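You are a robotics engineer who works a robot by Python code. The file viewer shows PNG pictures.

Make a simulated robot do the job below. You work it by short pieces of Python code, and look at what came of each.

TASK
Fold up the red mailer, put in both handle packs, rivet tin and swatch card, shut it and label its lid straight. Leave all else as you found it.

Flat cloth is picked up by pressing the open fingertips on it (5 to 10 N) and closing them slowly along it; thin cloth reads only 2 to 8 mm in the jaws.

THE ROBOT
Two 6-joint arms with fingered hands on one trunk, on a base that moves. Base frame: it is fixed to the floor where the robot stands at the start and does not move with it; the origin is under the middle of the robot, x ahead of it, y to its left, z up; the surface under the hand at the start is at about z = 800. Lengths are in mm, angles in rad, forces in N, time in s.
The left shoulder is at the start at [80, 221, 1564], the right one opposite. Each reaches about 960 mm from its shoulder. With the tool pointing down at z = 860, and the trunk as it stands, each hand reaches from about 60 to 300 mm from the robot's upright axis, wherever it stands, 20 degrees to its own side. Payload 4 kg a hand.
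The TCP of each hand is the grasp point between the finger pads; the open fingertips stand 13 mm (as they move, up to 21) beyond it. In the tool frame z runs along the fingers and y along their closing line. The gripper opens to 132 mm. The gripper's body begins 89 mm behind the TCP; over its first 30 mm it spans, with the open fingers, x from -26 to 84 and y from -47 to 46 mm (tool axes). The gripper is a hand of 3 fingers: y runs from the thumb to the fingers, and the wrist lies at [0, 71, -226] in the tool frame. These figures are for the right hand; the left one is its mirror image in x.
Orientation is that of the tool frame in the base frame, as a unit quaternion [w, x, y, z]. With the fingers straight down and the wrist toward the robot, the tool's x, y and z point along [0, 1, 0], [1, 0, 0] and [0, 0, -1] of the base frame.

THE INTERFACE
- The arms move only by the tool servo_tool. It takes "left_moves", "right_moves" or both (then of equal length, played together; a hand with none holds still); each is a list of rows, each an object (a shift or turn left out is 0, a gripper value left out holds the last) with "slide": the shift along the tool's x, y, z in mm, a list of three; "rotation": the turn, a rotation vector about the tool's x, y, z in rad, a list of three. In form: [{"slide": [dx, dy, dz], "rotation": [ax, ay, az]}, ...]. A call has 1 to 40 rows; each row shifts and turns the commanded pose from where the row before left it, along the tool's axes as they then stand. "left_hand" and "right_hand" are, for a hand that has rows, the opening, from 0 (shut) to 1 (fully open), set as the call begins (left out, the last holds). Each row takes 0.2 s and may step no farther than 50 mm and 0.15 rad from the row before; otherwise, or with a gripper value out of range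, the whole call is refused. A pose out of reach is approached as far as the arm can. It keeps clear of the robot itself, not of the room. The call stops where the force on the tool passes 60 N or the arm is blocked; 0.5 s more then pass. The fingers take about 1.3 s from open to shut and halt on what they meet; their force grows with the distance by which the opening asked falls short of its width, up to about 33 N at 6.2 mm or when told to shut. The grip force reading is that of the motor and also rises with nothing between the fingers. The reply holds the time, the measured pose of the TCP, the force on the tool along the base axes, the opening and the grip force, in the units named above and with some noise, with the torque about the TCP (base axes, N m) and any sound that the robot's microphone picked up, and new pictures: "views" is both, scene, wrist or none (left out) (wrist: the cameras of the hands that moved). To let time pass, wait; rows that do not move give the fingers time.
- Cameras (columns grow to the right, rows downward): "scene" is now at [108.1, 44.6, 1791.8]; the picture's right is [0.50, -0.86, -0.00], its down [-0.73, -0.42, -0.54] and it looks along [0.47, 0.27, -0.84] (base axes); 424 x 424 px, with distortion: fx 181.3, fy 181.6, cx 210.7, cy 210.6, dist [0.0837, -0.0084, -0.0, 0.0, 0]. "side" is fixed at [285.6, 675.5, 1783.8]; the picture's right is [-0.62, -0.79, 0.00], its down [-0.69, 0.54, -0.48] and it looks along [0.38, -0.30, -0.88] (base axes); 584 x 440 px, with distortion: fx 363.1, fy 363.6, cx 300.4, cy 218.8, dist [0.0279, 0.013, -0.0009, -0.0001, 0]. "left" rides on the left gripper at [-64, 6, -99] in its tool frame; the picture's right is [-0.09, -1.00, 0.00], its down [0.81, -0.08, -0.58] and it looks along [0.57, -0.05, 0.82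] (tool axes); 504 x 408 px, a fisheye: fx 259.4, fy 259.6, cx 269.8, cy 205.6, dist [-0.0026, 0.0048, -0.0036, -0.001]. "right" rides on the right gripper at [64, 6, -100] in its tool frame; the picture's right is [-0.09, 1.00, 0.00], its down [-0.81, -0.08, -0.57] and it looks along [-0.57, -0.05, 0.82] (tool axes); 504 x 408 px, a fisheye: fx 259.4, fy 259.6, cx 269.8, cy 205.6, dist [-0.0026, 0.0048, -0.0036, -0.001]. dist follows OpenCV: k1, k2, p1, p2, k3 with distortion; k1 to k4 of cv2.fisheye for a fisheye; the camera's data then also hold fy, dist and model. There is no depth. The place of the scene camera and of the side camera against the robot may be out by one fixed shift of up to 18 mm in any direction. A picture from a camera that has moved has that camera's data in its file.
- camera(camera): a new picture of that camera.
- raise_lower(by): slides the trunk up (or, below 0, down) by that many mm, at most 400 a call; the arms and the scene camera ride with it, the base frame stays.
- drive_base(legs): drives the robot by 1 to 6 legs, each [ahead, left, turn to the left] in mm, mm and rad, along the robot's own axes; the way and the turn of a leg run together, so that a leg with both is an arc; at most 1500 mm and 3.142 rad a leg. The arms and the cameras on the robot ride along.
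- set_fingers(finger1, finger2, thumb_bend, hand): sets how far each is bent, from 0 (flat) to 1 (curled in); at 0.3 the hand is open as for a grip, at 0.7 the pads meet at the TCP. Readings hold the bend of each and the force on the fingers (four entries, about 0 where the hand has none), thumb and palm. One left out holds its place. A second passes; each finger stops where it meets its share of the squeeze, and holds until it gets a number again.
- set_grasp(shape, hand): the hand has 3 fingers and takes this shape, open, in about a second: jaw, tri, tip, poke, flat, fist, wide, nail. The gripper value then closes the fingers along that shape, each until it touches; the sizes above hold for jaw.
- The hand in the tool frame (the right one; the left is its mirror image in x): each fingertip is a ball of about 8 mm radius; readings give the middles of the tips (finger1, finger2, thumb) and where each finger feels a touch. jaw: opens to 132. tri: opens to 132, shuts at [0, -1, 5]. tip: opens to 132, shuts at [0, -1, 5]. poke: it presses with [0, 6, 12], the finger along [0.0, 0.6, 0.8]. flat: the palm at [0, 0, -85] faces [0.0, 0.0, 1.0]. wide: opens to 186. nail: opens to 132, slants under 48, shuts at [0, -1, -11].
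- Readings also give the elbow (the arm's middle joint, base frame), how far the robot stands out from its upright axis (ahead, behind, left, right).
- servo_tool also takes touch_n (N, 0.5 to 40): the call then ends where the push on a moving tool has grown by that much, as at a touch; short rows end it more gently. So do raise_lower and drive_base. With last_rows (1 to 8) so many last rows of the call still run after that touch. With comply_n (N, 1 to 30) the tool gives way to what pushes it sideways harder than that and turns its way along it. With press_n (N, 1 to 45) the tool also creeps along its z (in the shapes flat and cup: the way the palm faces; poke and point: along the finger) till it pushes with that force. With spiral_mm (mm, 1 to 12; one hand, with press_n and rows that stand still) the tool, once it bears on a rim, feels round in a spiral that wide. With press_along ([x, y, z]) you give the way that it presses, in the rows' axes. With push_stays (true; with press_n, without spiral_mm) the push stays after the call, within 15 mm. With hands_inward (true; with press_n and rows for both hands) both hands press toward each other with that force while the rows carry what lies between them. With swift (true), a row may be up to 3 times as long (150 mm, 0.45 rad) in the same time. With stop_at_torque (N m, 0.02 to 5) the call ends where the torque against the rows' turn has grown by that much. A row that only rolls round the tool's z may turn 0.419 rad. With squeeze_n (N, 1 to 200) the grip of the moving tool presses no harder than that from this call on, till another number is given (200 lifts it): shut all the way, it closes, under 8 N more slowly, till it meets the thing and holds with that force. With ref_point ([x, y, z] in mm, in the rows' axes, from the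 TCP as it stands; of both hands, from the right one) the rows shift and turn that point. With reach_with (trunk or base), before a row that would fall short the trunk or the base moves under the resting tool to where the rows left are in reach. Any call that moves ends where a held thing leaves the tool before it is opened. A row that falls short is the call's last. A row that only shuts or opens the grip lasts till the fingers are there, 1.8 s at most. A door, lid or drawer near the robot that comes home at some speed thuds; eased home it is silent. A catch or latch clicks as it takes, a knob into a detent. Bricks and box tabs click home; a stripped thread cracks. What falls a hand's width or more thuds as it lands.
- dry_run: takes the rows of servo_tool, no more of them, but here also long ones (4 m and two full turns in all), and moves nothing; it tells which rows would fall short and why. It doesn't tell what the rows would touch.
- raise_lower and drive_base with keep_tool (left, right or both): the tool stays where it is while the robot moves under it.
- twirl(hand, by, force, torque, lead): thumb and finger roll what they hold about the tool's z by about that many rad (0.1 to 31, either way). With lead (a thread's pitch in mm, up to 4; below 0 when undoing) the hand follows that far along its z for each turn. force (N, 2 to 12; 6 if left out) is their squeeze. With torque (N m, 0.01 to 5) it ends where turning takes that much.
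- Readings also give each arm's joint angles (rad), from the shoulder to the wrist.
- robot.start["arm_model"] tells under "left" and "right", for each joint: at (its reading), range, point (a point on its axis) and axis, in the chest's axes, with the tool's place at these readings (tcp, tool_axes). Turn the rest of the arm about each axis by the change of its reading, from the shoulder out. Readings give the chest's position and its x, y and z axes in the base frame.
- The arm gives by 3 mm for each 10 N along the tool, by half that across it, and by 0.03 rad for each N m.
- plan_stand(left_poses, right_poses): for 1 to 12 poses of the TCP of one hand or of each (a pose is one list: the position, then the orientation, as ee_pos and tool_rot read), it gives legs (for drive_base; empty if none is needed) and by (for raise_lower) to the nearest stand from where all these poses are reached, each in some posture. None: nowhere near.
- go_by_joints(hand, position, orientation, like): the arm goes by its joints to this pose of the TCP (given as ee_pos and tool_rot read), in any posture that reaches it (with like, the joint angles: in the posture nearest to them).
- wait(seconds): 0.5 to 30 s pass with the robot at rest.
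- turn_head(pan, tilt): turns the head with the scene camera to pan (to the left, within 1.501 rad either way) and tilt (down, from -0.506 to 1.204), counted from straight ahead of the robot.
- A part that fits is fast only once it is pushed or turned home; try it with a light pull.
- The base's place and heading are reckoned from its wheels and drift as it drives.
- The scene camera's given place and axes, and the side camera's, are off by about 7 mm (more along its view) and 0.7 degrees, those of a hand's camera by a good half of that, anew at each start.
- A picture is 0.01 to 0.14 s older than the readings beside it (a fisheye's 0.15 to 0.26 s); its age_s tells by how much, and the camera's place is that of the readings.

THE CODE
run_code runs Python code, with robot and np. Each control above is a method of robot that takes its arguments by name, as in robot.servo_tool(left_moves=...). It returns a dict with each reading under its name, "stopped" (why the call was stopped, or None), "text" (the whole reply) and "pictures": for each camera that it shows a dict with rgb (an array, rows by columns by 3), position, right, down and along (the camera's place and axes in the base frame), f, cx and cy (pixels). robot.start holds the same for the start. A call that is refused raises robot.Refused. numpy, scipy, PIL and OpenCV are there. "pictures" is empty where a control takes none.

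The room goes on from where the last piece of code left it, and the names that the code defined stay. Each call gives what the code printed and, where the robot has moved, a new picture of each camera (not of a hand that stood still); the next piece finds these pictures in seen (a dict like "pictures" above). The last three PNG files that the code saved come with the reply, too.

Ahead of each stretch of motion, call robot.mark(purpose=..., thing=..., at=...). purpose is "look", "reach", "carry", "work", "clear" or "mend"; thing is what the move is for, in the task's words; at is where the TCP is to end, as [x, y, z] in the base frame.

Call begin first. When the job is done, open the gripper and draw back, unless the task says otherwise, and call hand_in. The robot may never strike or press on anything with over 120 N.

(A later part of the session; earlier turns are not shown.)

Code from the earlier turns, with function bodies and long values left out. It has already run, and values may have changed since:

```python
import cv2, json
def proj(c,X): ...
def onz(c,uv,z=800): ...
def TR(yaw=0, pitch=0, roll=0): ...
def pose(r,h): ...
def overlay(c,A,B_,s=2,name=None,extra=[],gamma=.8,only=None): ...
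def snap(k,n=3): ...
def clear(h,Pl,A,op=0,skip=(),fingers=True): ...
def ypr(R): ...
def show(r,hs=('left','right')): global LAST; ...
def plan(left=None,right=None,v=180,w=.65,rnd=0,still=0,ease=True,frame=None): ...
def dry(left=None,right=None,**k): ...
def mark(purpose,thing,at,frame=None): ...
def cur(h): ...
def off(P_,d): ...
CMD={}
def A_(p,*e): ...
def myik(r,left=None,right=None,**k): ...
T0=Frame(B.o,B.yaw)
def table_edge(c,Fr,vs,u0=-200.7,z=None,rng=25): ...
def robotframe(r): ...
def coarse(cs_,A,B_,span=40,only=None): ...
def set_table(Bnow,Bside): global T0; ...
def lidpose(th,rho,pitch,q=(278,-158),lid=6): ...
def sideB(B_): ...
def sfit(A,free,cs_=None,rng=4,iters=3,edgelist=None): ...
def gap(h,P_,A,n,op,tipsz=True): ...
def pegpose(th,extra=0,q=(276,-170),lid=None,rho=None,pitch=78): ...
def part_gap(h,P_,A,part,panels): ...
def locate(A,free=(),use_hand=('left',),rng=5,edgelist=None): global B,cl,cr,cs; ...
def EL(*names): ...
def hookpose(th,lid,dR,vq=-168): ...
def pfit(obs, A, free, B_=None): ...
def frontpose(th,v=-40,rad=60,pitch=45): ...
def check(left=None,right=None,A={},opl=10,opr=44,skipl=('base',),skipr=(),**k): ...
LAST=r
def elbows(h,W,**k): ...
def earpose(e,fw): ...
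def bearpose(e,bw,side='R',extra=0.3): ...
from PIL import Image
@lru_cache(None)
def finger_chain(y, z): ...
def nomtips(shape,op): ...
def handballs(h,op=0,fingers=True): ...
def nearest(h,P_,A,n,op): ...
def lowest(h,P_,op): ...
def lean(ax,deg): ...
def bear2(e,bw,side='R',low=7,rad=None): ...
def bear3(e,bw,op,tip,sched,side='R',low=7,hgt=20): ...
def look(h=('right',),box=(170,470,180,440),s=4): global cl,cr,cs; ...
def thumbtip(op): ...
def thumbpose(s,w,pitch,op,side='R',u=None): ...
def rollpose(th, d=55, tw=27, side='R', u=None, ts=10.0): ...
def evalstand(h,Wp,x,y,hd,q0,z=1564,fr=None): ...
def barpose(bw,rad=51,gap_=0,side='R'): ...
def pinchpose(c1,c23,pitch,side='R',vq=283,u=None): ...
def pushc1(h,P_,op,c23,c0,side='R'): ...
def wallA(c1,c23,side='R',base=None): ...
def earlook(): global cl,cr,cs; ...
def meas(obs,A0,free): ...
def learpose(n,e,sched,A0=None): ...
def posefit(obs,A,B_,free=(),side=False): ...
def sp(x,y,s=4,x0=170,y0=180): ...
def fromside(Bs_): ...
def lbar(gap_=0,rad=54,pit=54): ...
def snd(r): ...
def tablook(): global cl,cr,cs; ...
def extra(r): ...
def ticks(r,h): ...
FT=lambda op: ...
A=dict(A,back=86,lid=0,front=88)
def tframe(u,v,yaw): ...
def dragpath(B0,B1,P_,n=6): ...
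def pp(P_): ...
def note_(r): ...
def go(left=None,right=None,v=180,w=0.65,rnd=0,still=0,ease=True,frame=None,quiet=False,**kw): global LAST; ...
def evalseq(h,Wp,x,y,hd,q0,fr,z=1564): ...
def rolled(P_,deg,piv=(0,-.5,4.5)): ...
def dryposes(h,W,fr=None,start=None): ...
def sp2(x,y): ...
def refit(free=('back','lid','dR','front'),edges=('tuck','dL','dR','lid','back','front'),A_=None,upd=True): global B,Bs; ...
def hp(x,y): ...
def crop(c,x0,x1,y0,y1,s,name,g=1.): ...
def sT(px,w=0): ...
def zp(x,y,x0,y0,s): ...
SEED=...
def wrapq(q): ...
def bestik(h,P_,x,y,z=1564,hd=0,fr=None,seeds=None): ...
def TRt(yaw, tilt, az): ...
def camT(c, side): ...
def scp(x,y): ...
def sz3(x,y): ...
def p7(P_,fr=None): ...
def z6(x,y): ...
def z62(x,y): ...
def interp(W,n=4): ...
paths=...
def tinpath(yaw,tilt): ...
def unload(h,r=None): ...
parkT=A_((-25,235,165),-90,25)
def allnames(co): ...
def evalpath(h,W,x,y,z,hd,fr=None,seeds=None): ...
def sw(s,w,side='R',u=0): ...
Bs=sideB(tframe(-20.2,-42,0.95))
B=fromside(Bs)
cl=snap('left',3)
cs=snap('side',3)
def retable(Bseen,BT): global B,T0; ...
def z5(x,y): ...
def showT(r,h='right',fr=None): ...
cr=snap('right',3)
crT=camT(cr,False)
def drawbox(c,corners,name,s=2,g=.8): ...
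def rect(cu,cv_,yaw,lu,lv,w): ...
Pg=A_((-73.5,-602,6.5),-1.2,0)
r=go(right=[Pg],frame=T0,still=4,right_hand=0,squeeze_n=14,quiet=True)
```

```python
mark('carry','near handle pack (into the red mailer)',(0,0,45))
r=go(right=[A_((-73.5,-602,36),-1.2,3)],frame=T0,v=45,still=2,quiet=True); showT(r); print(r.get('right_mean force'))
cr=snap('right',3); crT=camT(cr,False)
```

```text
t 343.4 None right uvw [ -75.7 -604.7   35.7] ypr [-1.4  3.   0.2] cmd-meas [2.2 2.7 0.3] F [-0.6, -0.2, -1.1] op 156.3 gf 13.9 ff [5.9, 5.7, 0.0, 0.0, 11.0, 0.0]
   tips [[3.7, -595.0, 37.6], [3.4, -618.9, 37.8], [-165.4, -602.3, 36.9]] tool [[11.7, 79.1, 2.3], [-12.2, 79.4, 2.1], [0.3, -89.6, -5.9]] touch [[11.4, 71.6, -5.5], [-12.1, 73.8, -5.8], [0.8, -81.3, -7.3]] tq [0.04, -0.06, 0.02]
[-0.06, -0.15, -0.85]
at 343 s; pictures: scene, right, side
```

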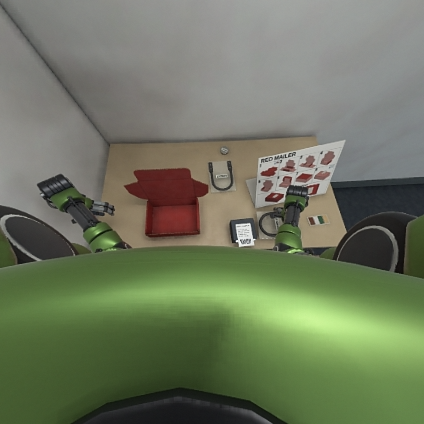

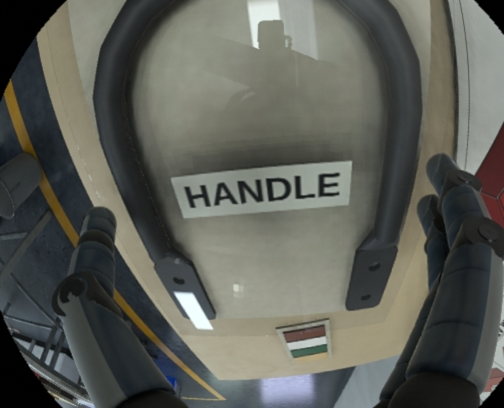

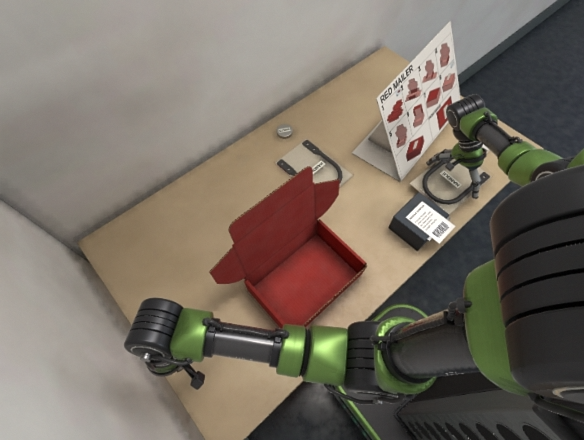

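```python
def Tb(P_): return B.inv(T0.pose(*P_))
Wn=[Tb(A_((-72,-602,95),-1.2,15)),Tb(A_((-68,-585,138),-1,24)),Tb(A_((-52,-330,140),0,25)),A_((-20,-60,138),0,24),A_((3,0,128),0,24)]
Wd=[A_((4,0,44),0,24)]
myik(LAST,right=Wn+Wd,rnd=25)
t=dry(right=Wn+Wd,rnd=25); print(t); assert 'every row' in t
r=go(right=Wn,rnd=25,v=170,quiet=True); showT(r,fr=B)
look(box=(180,470,110,400))
overlay(cr,A,B,2,'o.png')
```

```text
right 0.10/5 0.10/5 0.11/5 0.12/5 0.12/5 0.11/5 0.11/5 0.11/5 0.11/5 0.12/5 0.12/5 0.13/5 0.14/5 0.15/5 0.16/5 0.18/5 0.21/5 0.25/5 0.32/5 0.44/5 0.57/5 0.65/5 [-0.95, 0.47, 0.0, 0.7, 0.22, -1.36, 0.82]
every row is in reach
right fingertips at the last pose, as now bent (base frame): [[612.0, 456.0, 878.0], [613.0, 432.0, 878.0], [455.0, 434.0, 816.0]]
t 348.2 None right uvw [  0.9  -2.8 128.4] ypr [-0.2 24.2 -0.1] cmd-meas [ 2.1  2.8 -0.4] F [0.1, -0.4, -1.1] op 155.0 gf 13.5 ff [5.2, 5.3, 0.1, 0.0, 9.9, 0.0]
   tips [[74.0, 9.3, 158.9], [74.3, -14.8, 159.3], [-83.5, -3.1, 97.1]] tool [[12.4, 79.1, 2.1], [-11.7, 79.6, 1.9], [-0.6, -89.9, -6.0]] touch [[12.0, 72.9, -5.2], [-12.2, 72.2, -4.7], [0.7, -82.3, -6.4]] tq [0.0, -0.02, -0.02]
at 348 s; pictures: scene, right, side, s.png, h.png, o.png
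```

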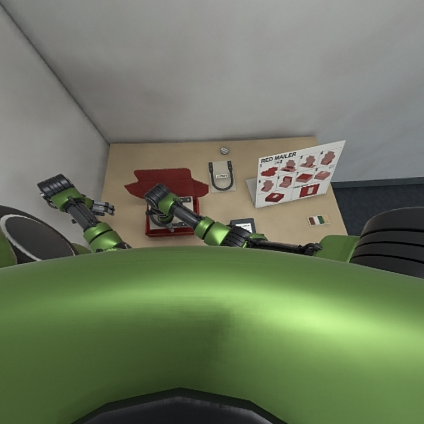

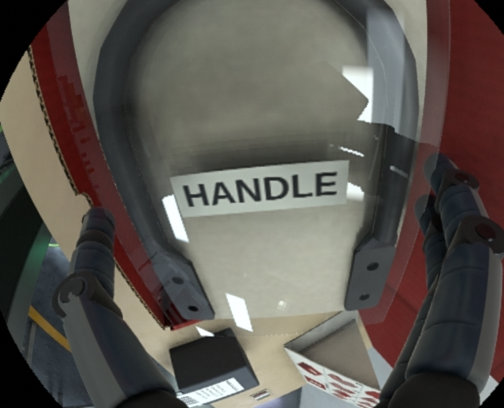

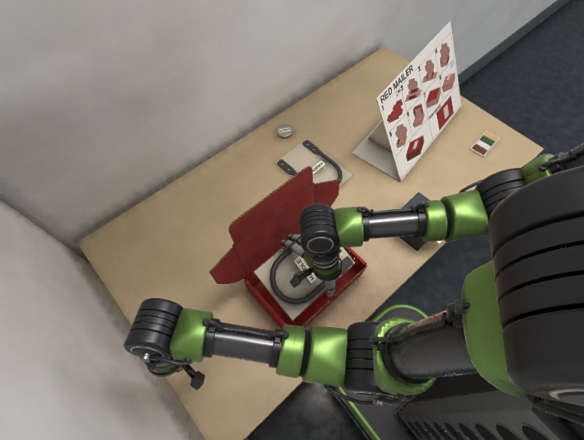

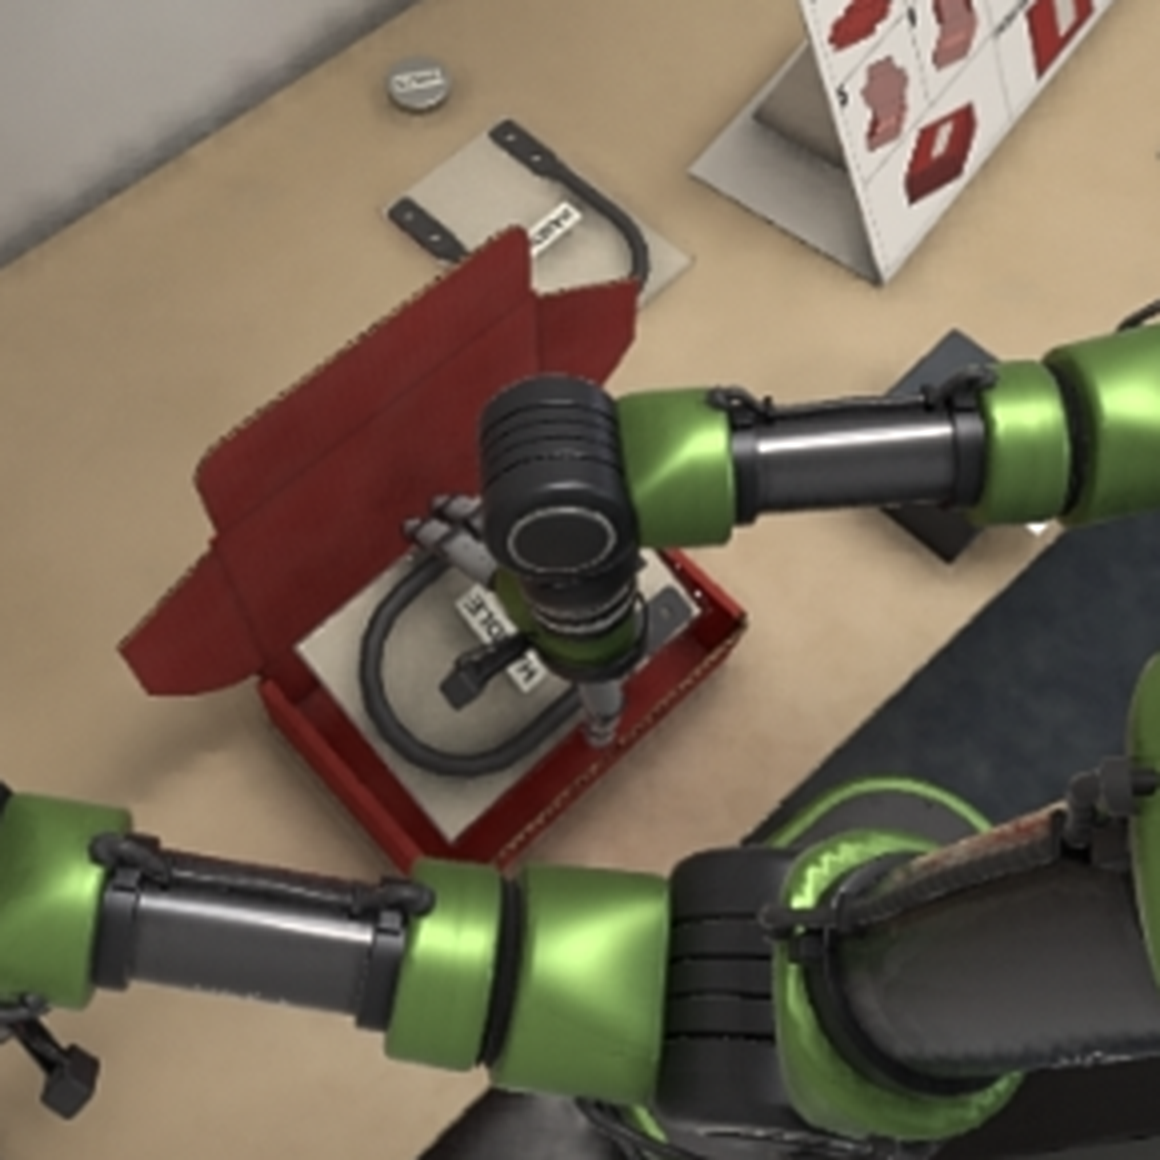

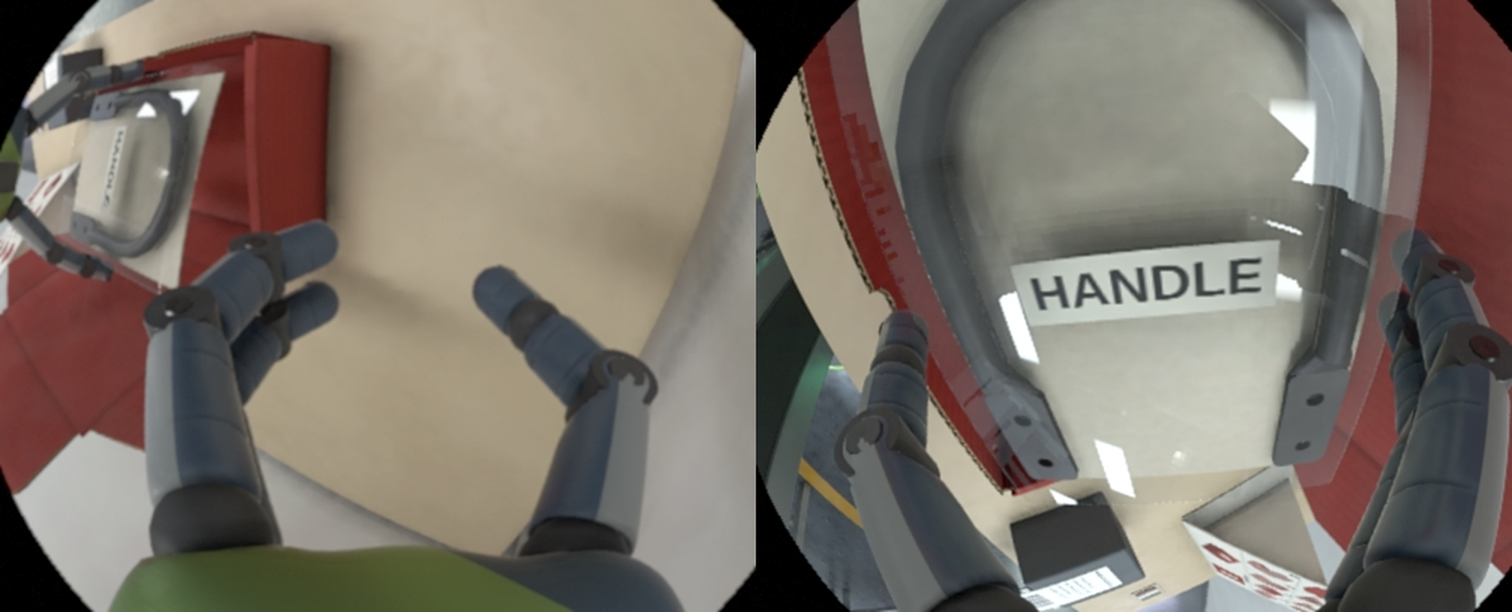

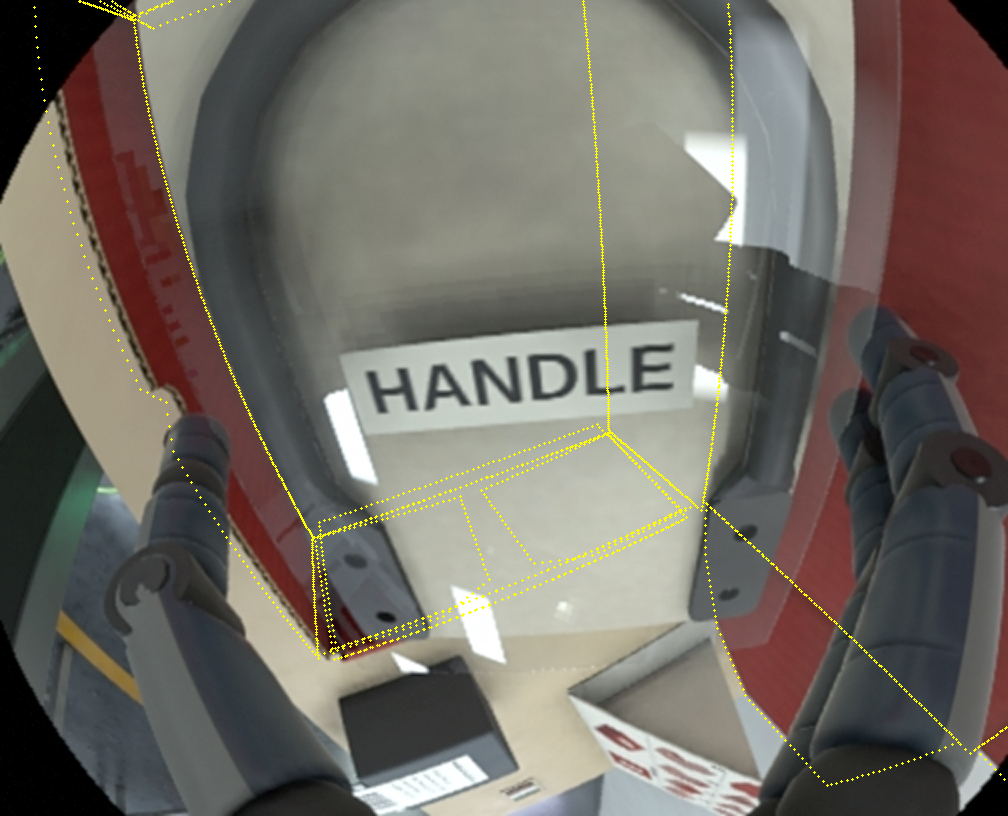

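```python
p_,R_=B.inv(pose(LAST,'right'))
def packc(z,y0=-79.5,y1=70.5,x0=1.2,L=218): return [p_+R_@np.array([x0+a*L/2,y,z]) for a,y in ((1,y1),(1,y0),(-1,y0),(-1,y1))]
PC=packc(8.5); print(np.round(PC,1))
for q,px in zip(PC[:3],[(297,647),(453,843),(700,610)]):
    print(Bs.l(onz(cs,sp(*px,4,180,110),Bs.o[2]+q[2]-1.0)).round(1))
for px in [(62,120),(100,270),(150,385),(250,570),(325,658)]:
    print('front edge',B.l(onz(cr,((px[0]+.5)/2-.5,(px[1]+.5)/2-.5),B.o[2]+79)).round(1))
print('notch',B.l(onz(cr,(88,203),B.o[2]+69)).round(1))
drawbox(cl,[[B.w(q) for q in PC]],'o2.png'); drawbox(cr,[[B.w(q) for q in PC],[B.w(q) for q in packc(-8)]],'o.png')
```

```text
[[  69.2  107.1  149.4]
 [ -67.6  107.6   88. ]
 [ -68.6 -110.4   88.3]
 [  68.2 -110.9  149.7]]
[ 67.9 109.3 148.4]
[-70.2 109.2  87. ]
[ -68.3 -110.1   87.3]
front edge [-91.7  87.2  79. ]
front edge [-92.9  46.2  79. ]
front edge [-92.6  11.1  79. ]
front edge [-95.7 -65.7  79. ]
front edge [ -93.2 -130.3   79. ]
notch [-92.2  -2.3  69. ]
at 348 s; pictures: o2.png, o.png
```

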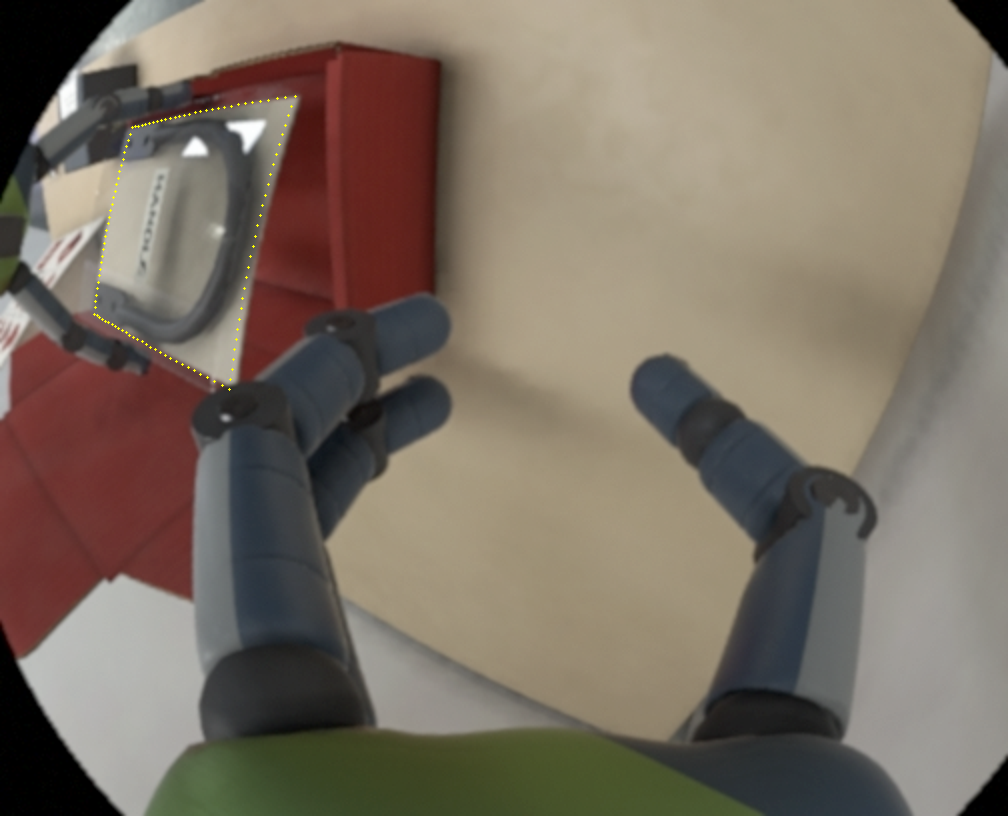

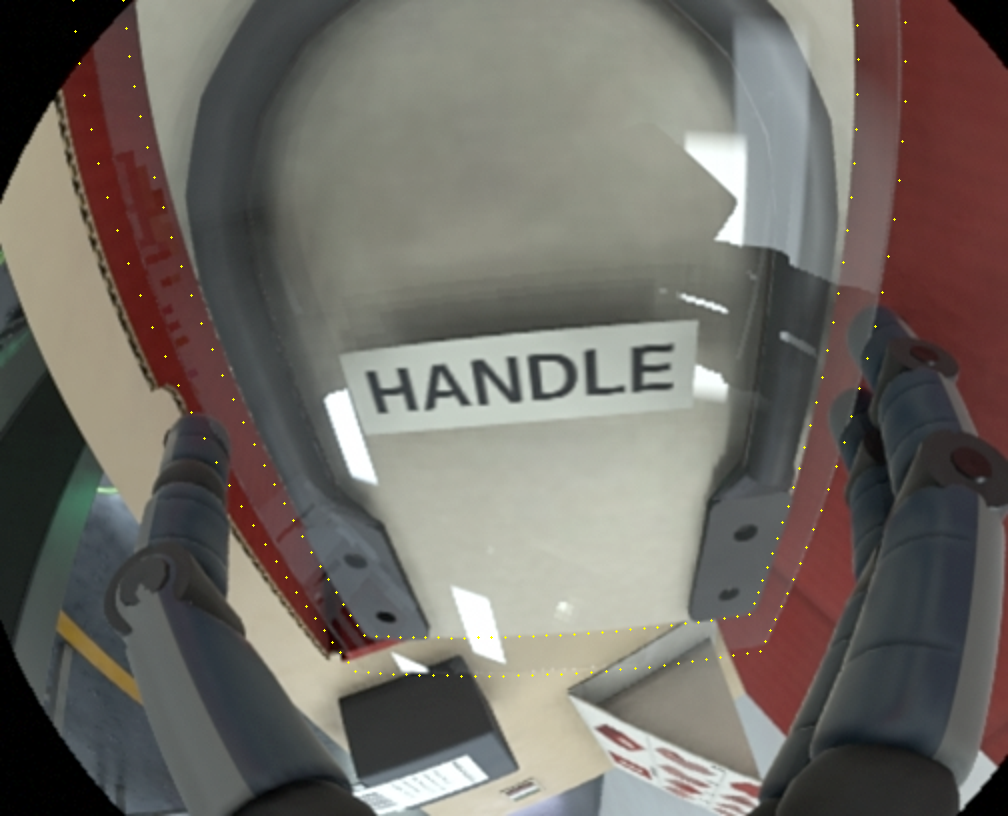

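```python
r=go(right=[A_((10,1.5,105),0,24),A_((8,1.5,52),0,24)],rnd=6,v=90,quiet=True); showT(r,fr=B)
r=go(right=[A_((7,1.5,40),0,24)],v=20,ease=False,touch_n=2.0,quiet=True); showT(r,fr=B)
look(box=(180,470,110,400))
```

```text
t 350.0 None right uvw [ 6.5  0.3 52. ] ypr [-0.1 24.4 -0.1] cmd-meas [ 1.5  1.2 -0. ] F [0.4, -0.3, -0.8] op 154.9 gf 13.7 ff [5.1, 5.5, 0.0, 0.0, 9.9, 0.0]
   tips [[79.4, 12.5, 82.7], [79.7, -11.6, 83.2], [-77.9, -0.1, 20.4]] tool [[12.4, 79.1, 2.1], [-11.7, 79.6, 1.9], [-0.6, -89.9, -6.0]] touch [[10.7, 71.6, -4.4], [-12.4, 72.3, -4.2], [0.1, -81.8, -7.0]] tq [0.03, 0.01, 0.02]
  >> ["stopped in row 4 (right hand): the force on the tool changed by as much as was asked; the commanded pose now lies on the row's line, as far along as the tool got"]
t 351.5 stopped in row 4 (right hand): the force on the tool changed by as much as was asked; the commanded pose now lies on the row's line, as far along as the tool got right uvw [ 6.8  0.7 43.5] ypr [-0.2 24.  -0.1] cmd-meas [0. 0. 0.] F [-0.4, -0.2, 0.8] op 154.4 gf 13.6 ff [4.8, 6.2, 0.0, 0.0, 10.1, 0.1]
   tips [[79.9, 12.8, 73.8], [80.2, -11.3, 74.2], [-77.3, 1.7, 11.0]] tool [[12.4, 79.1, 2.1], [-11.7, 79.6, 1.9], [0.7, -90.0, -4.5]] touch [[10.6, 72.1, -5.5], [-12.1, 71.6, -5.7], [-0.1, -81.6, -6.1]] tq [-0.01, 0.11, 0.04]
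at 352 s; pictures: scene, right, side, s.png, h.png
```

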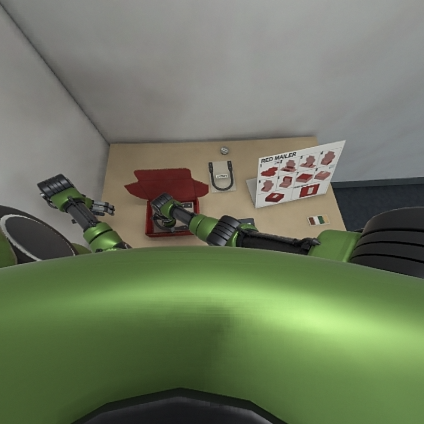

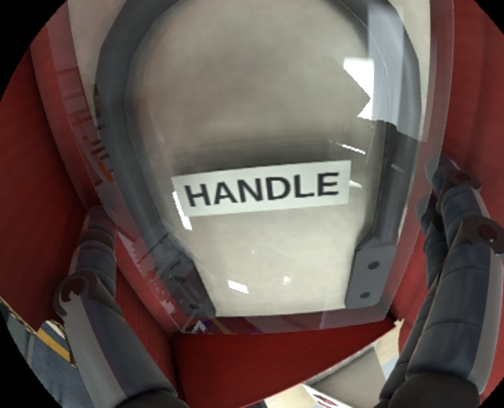

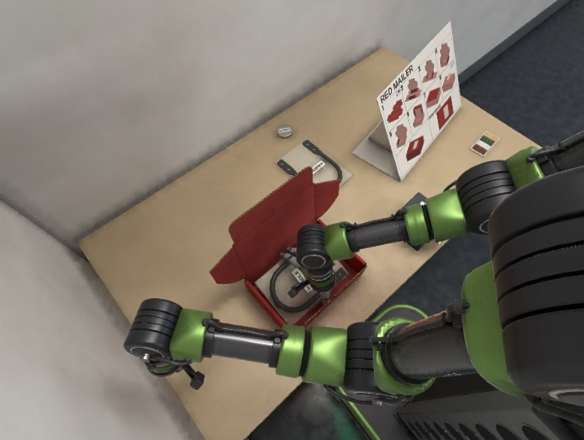

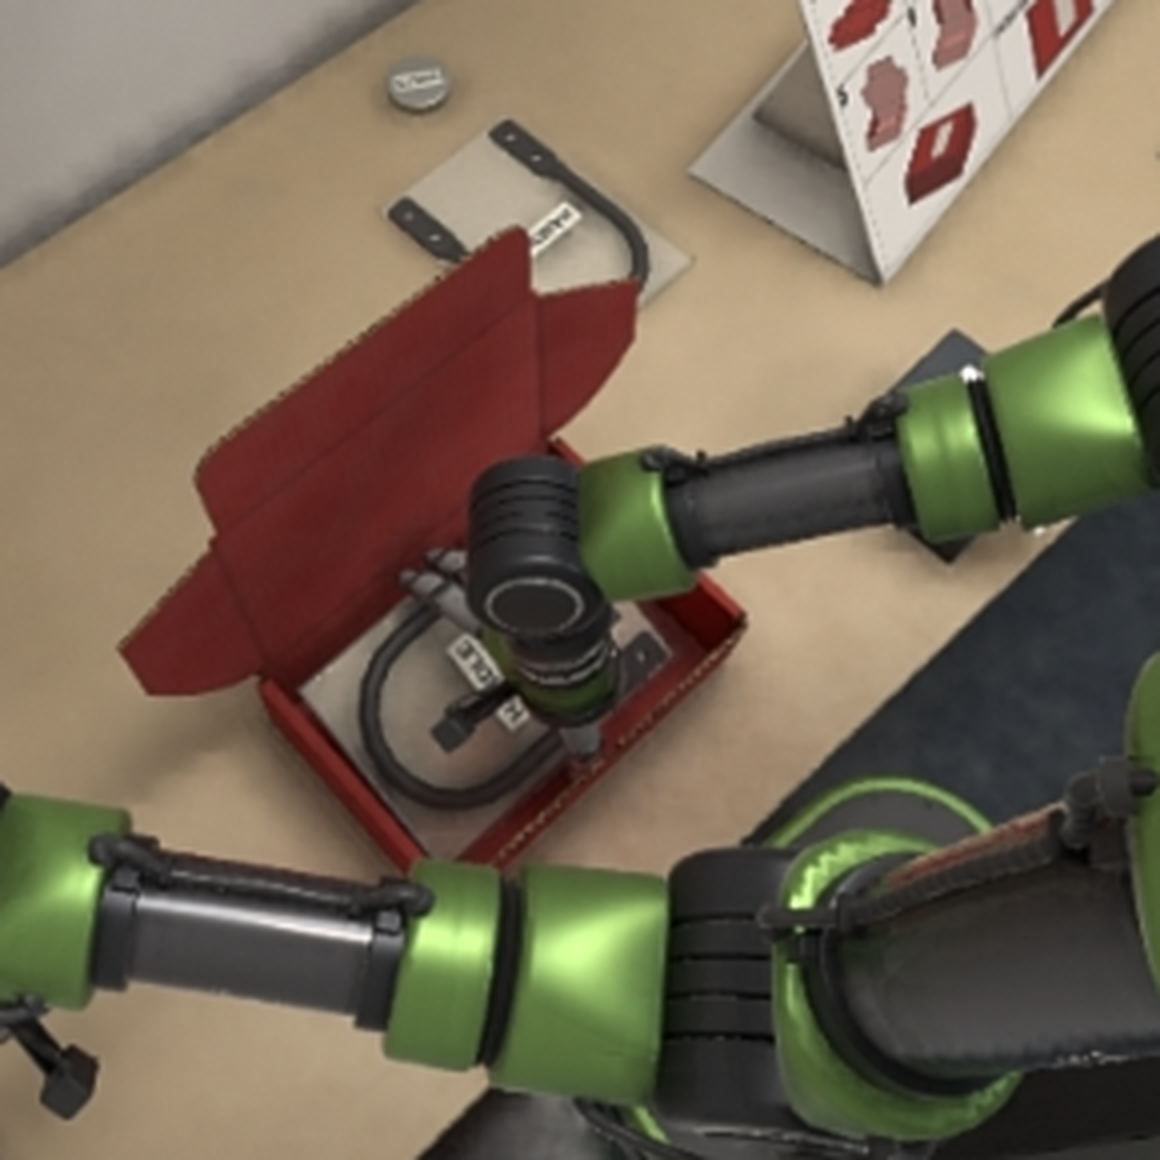

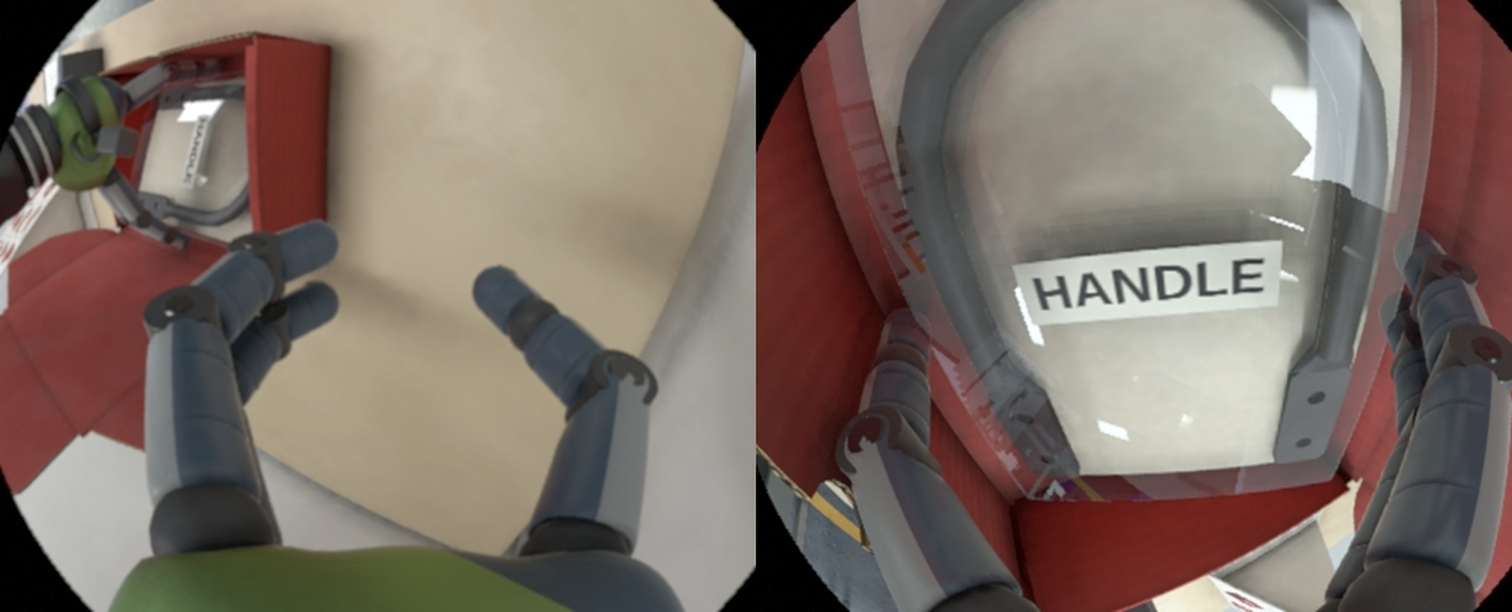

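```python
print(LAST['right_bend'])
c0=cur('right')
mark('clear','near handle pack',(6,0,130))
r=go(right=[off(c0,(-2,0,0.5))],v=15,ease=False,still=3,right_hand=159/186,quiet=True); showT(r,fr=B)
look(box=(180,470,110,400))
```

```text
[0.26, 0.26, 0.32]
t 353.2 None right uvw [ 5.2 -0.7 43.6] ypr [-0.2 24.3 -0.1] cmd-meas [-0.4  1.4  0.4] F [1.2, -0.3, 0.5] op 158.1 gf 0.1 ff [0.1, 0.1, 0.1, 0.0, 0.8, 0.0]
   tips [[80.0, 10.6, 75.9], [79.4, -12.9, 75.9], [-80.9, -1.1, 12.3]] tool [[11.6, 81.4, 1.4], [-11.9, 81.0, 1.2], [-0.7, -91.4, -6.9]] touch [None, None, [0.7, -100.8, -10.1]] tq [0.0, -0.01, 0.01]
at 353 s; pictures: scene, right, side, s.png, h.png
```

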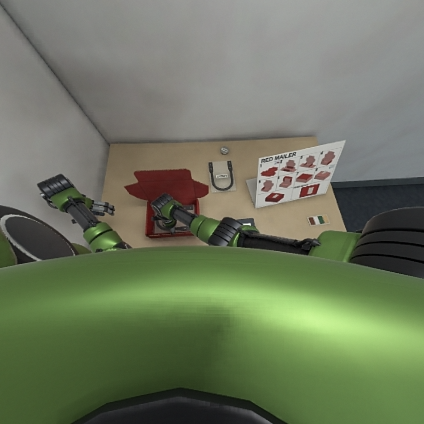

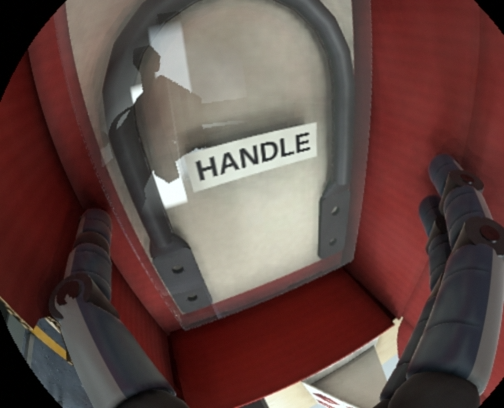

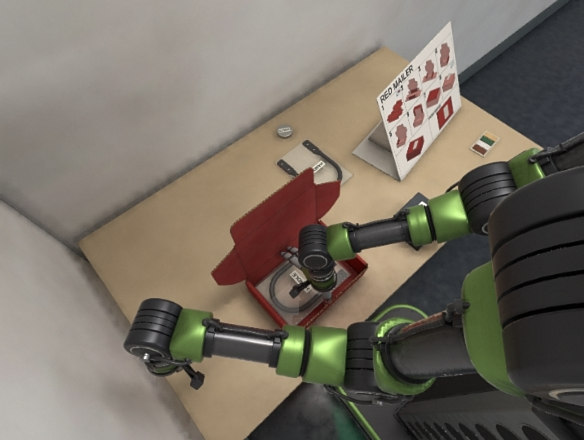

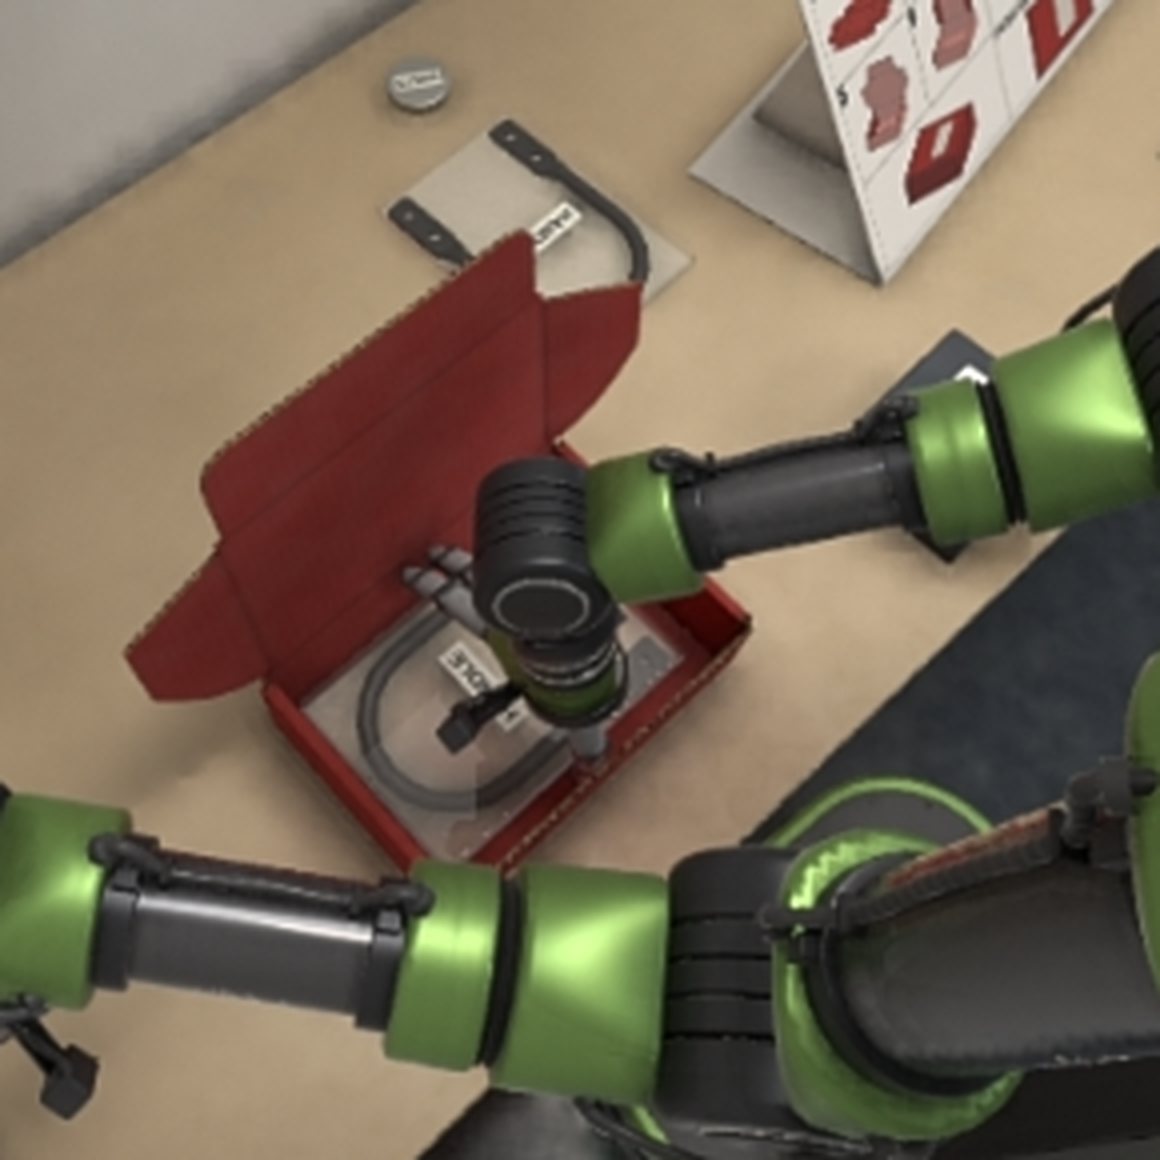

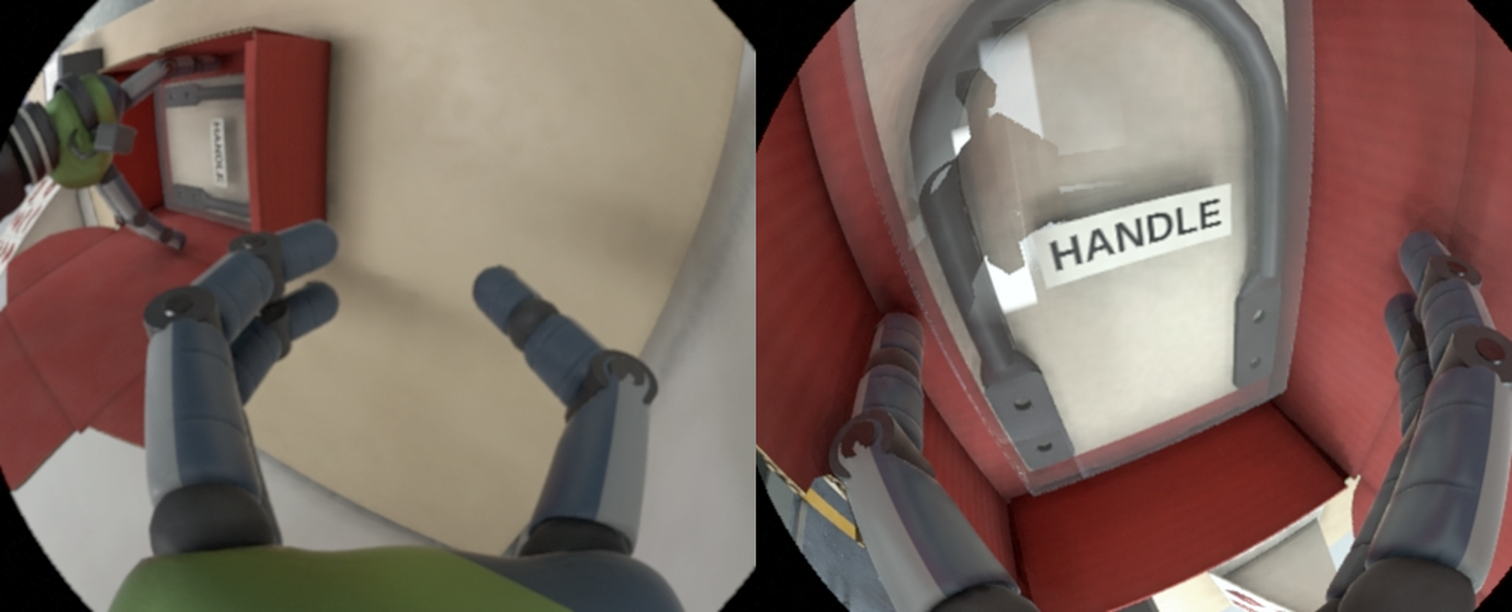

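```python
A2,Bs2=refit(free=('dR',),edges=('tuck','dL','dR'))
bu,bv=T0.l(B.o)[:2]; print(bu,bv,B.yaw-T0.yaw)
boxin2=[A_((bu-25,bv-50,150),175,-22),A_((bu,bv,140),181,-24),A_((bu,bv,60),181,-24)]
paths['far']=[(np.array([235,-335,90.]),TRt(93,8,0)),A_((248,-322,7),93,0),(np.array([225,-345,90.]),TRt(93,8,0)),(np.array([30,-375,125.]),TRt(100,12,0)),(np.array([-75,-290,140.]),TRt(145,16,0))]+boxin2
for st in [(290,290,1564,0),(310,300,1564,0),(330,310,1564,0),(330,340,1564,0),(310,300,1530,0),(300,320,1530,5),(320,280,1564,8),(275,295,1490,0)]:
    print(st,'far',evalpath('right',paths['far'],*st,seeds=SEED['right'][:3]),'tin',[evalpath('right',tinpath(yw,tl),*st,seeds=SEED['right'][:3]) for yw,tl in ((150,25),(165,30),(165,40),(180,30))],'sw',evalpath('right',paths['sw0'][:2],*st))
```

```text
fit [(125, 0.16)] d [-2.9 -1.3  0. ] dyaw 0.33 {'dR': 17.8}
shift [-2.9 -1.3  0. ] 0.33
-23.116499911226754 -43.33371330093669 1.2770666574357321
(290, 290, 1564, 0) far ((0.22, 5), 60, 0.32) tin [(-9,), (-9,), (-9,), (-9,)] sw ((0.34, 5), 142, 0.36)
(310, 300, 1564, 0) far ((0.13, 5), 61, 0.29) tin [(-9,), (-9,), (-9,), (-9,)] sw ((0.36, 5), 138, 0.35)
(330, 310, 1564, 0) far ((0.04, 5), 52, 0.33) tin [(-9,), (-9,), (-9,), (-9,)] sw ((0.38, 5), 135, 0.35)
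(330, 340, 1564, 0) far ((0.0, 0), 49, 0.42) tin [(-9,), (-9,), (-9,), (-9,)] sw (-9,)
(310, 300, 1530, 0) far ((0.07, 5), 57, 0.29) tin [((0.16, 5), 48, 0.42), ((0.31, 5), 51, 0.44), (-9,), ((0.04, 4), 48, 0.72)] sw ((0.27, 5), 137, 0.23)
(300, 320, 1530, 5) far ((0.04, 5), 42, 0.36) tin [((0.14, 5), 41, 0.36), ((0.3, 5), 40, 0.43), ((0.17, 4), 44, 0.65), ((-0.11, 4), 33, 1.05)] sw ((0.3, 5), 133, 0.28)
(320, 280, 1564, 8) far ((-0.05, 5), 53, 0.32) tin [((0.13, 5), 53, 0.47), ((0.26, 3), 55, 0.44), (-9,), ((0.02, 4), 50, 0.51)] sw ((0.38, 5), 117, 0.26)
(275, 295, 1490, 0) far ((0.18, 5), 54, 0.25) tin [((0.16, 5), 73, 0.33), ((0.32, 5), 56, 0.47), ((0.32, 5), 45, 0.52), ((0.27, 6), 49, 0.87)] sw ((0.13, 5), 148, 0.2)
at 353 s; pictures: none, as the robot has not moved
```

```python
def tinpath2(yaw,tilt): return [(np.array([400,-350,70.]),TRt(yaw,tilt+8,0)),(np.array([432,-353,13.]),TRt(yaw,tilt,0)),(np.array([380,-345,90.]),TRt(yaw,tilt+8,0)),(np.array([30,-340,125.]),TRt(yaw,10,0)),(np.array([bu-20,bv-60,125.]),TRt(yaw,6,0)),(np.array([bu-10,bv-40,55.]),TRt(yaw,tilt,0))]
for st in [(280,295,1470,0),(280,295,1440,0),(280,295,1410,0),(260,295,1410,0),(260,310,1440,0),(300,300,1460,0)]:
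    print(st,'far',evalpath('right',paths['far'],*st,seeds=SEED['right'][:3]),'tin',[evalpath('right',tinpath2(yw,tl),*st,seeds=SEED['right'][:3]) for yw,tl in ((150,5),(165,5),(180,5),(135,10),(120,14))], bestik('left',parkT,*st)[:3])
```

```text
(280, 295, 1470, 0) far ((0.12, 5), 56, 0.26) tin [((-9, 3), 61, 0.49), ((0.27, 5), 62, 0.34), ((0.04, 6), 57, 0.35), ((-9, 3), 182, 0.5), ((-9, 3), 53, 0.44)] (0.23, 5, 82)
(280, 295, 1440, 0) far ((0.07, 5), 54, 0.26) tin [((0.05, 5), 60, 0.33), ((0.2, 3), 60, 0.32), ((0.02, 6), 56, 0.35), ((-0.11, 5), 57, 0.32), ((-0.25, 5), 53, 0.31)] (0.13, 5, 89)
(280, 295, 1410, 0) far ((0.02, 5), 51, 0.26) tin [((-0.01, 5), 57, 0.32), ((0.12, 3), 58, 0.32), ((0.0, 6), 54, 0.35), ((-0.16, 5), 54, 0.31), ((-0.31, 5), 60, 0.3)] (0.03, 5, 97)
(260, 295, 1410, 0) far ((0.1, 3), 65, 0.24) tin [((0.03, 5), 50, 0.34), ((0.15, 3), 49, 0.33), ((0.0, 6), 46, 0.33), ((-0.13, 5), 61, 0.33), ((-0.27, 5), 75, 0.32)] (0.02, 5, 104)
(260, 310, 1440, 0) far ((0.16, 3), 51, 0.26) tin [((0.1, 5), 48, 0.4), ((0.22, 3), 48, 0.34), ((-0.03, 6), 44, 0.35), ((-0.06, 5), 48, 0.37), ((-0.21, 5), 62, 0.44)] (0.12, 5, 86)
(300, 300, 1460, 0) far ((0.0, 5), 66, 0.28) tin [((0.05, 5), 71, 0.31), ((0.21, 5), 65, 0.34), ((0.01, 6), 58, 0.39), ((-0.1, 5), 70, 0.31), ((-0.24, 5), 64, 0.3)] (0.21, 5, 77)
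at 353 s; pictures: none, as the robot has not moved
```

```python
c0=cur('right')
W1=[off(c0,(2,0,30)),off(c0,(3,0,92)),A_((-25,-70,140),5,22),Tb((np.array([-68,-250,140.]),TRt(50,16,0))),Tb((np.array([-66,-408,135.]),TRt(92,12,0)))]
S_=plan(right=W1,rnd=20)['right']; tipsW=LAST['right_fingertips']
print([clear('right',B.inv(p),A,tipsW,skip=('base',))[0] for p in S_])
myik(LAST,right=W1,rnd=20)
t=dry(right=W1,rnd=20); print(t); assert 'every row' in t
mark('reach','far handle pack',(248,-322,8),T0)
r=go(right=W1,rnd=20,v=190,w=.72,quiet=True); showT(r)
look(box=(180,470,110,400))
```

```text
[(5, 'f1d', 'lid'), (5, 'f1d', 'lid'), (8, 'f1d', 'lid'), (20, 'thd', 'front'), (24, 'thd', 'front'), (30, 'thd', 'front'), (33, 'thd', 'front'), (50, 'thd', 'front'), (58, 'f2d', 'dR'), (61, 'f2d', 'dR'), (56, 'thd', 'disp'), (47, 'thd', 'disp'), (49, 'thd', 'disp'), (51, 'thd', 'disp'), (53, 'thd', 'disp'), (55, 'thd', 'disp'), (55, 'f1d', 'disp'), (48, 'f1d', 'disp')]
right 0.58/5 0.45/5 0.33/5 0.24/5 0.18/5 0.10/5 0.03/5 -0.02/5 -0.07/5 -0.09/5 -0.10/5 -0.09/5 -0.05/5 0.01/5 0.09/5 0.19/5 0.30/5 0.36/5 [-0.44, -0.31, 0.0, 1.88, -0.73, -1.64, -1.17]
right hand would fall short: row 8, 9, 10, 11, 12 (row 8: joint 5 at its end (1 is at the shoulder); short by 8.0 mm and 0.052 rad; another posture of the arm reaches the last pose; with reach_with the robot looks for a place from which the rows are in reach)
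right fingertips at the last pose, as now bent (base frame): [[490.0, 151.0, 933.0], [514.0, 153.0, 938.0], [515.0, -20.0, 944.0]]
Traceback (most recent call last):
  File "code223", line 6, in <module>
    t=dry(right=W1,rnd=20); print(t); assert 'every row' in t
                                             ^^^^^^^^^^^^^^^^
AssertionError
at 353 s; pictures: scene, side
```

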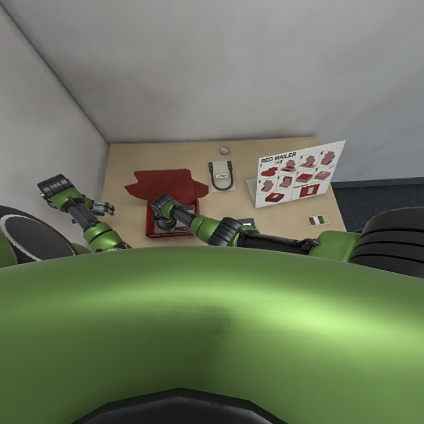

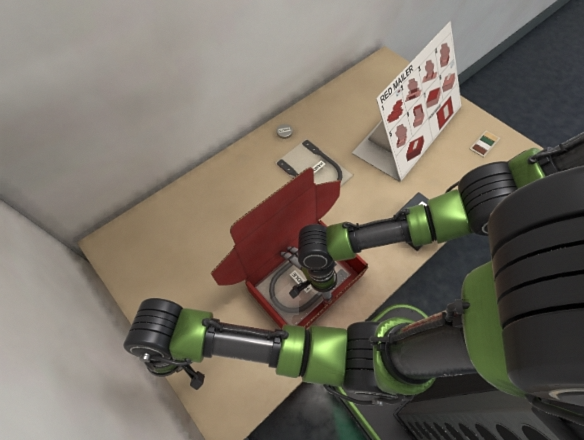

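```python
W1=[off(c0,(2,0,30)),off(c0,(3,0,90)),A_((-22,-70,138),8,25),Tb(A_((-62,-250,140),45,25)),Tb((np.array([-66,-408,135.]),lean((0,-1,0),10)@TR(92,6,0)))]
S_=plan(right=W1,rnd=20)['right']
print([clear('right',B.inv(p),A,tipsW,skip=('base',))[0] for p in S_])
myik(LAST,right=W1,rnd=20)
t=dry(right=W1,rnd=20); print(t); assert 'every row' in t
mark('reach','far handle pack',(248,-322,8),T0)
r=go(right=W1,rnd=20,v=190,w=.72,quiet=True); showT(r)
look(box=(180,470,110,400))
```

```text
[(5, 'f1d', 'lid'), (5, 'f1d', 'lid'), (10, 'f1d', 'lid'), (16, 'thd', 'front'), (19, 'thd', 'front'), (21, 'thd', 'front'), (36, 'thd', 'front'), (53, 'f2d', 'dR'), (56, 'f2d', 'dR'), (32, 'thd', 'disp'), (26, 'thd', 'disp'), (29, 'thd', 'disp'), (33, 'thd', 'disp'), (37, 'thd', 'disp'), (41, 'thd', 'disp'), (50, 'thd', 'disp'), (57, 'f1d', 'disp')]
right 0.58/5 0.44/5 0.31/5 0.24/5 0.19/5 0.15/5 0.12/5 0.10/5 0.10/5 0.10/5 0.10/5 0.12/5 0.16/5 0.21/5 0.28/5 0.37/5 0.42/5 [-0.35, -0.32, 0.0, 1.9, -0.62, -1.59, -1.27]
every row is in reach
right fingertips at the last pose, as now bent (base frame): [[488.0, 151.0, 942.0], [512.0, 153.0, 946.0], [517.0, -20.0, 935.0]]
t 357.1 None right uvw [ -65.2 -410.9  133.6] ypr [ 93.    5.6 -10.1] cmd-meas [-0.8  2.9  1.4] F [0.5, 0.4, 0.6] op 159.9 gf 0.1 ff [0.0, 0.1, 0.1, 0.0, 0.0, 0.0]
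   tips [[-81.8, -324.4, 143.0], [-58.4, -323.8, 147.4], [-61.3, -499.7, 130.0]] tool [[11.7, 87.8, -2.9], [-12.1, 87.6, -3.2], [-0.1, -88.8, -5.1]] touch None tq [0.0, 0.04, -0.01]
at 357 s; pictures: scene, right, side, s.png, h.png
```

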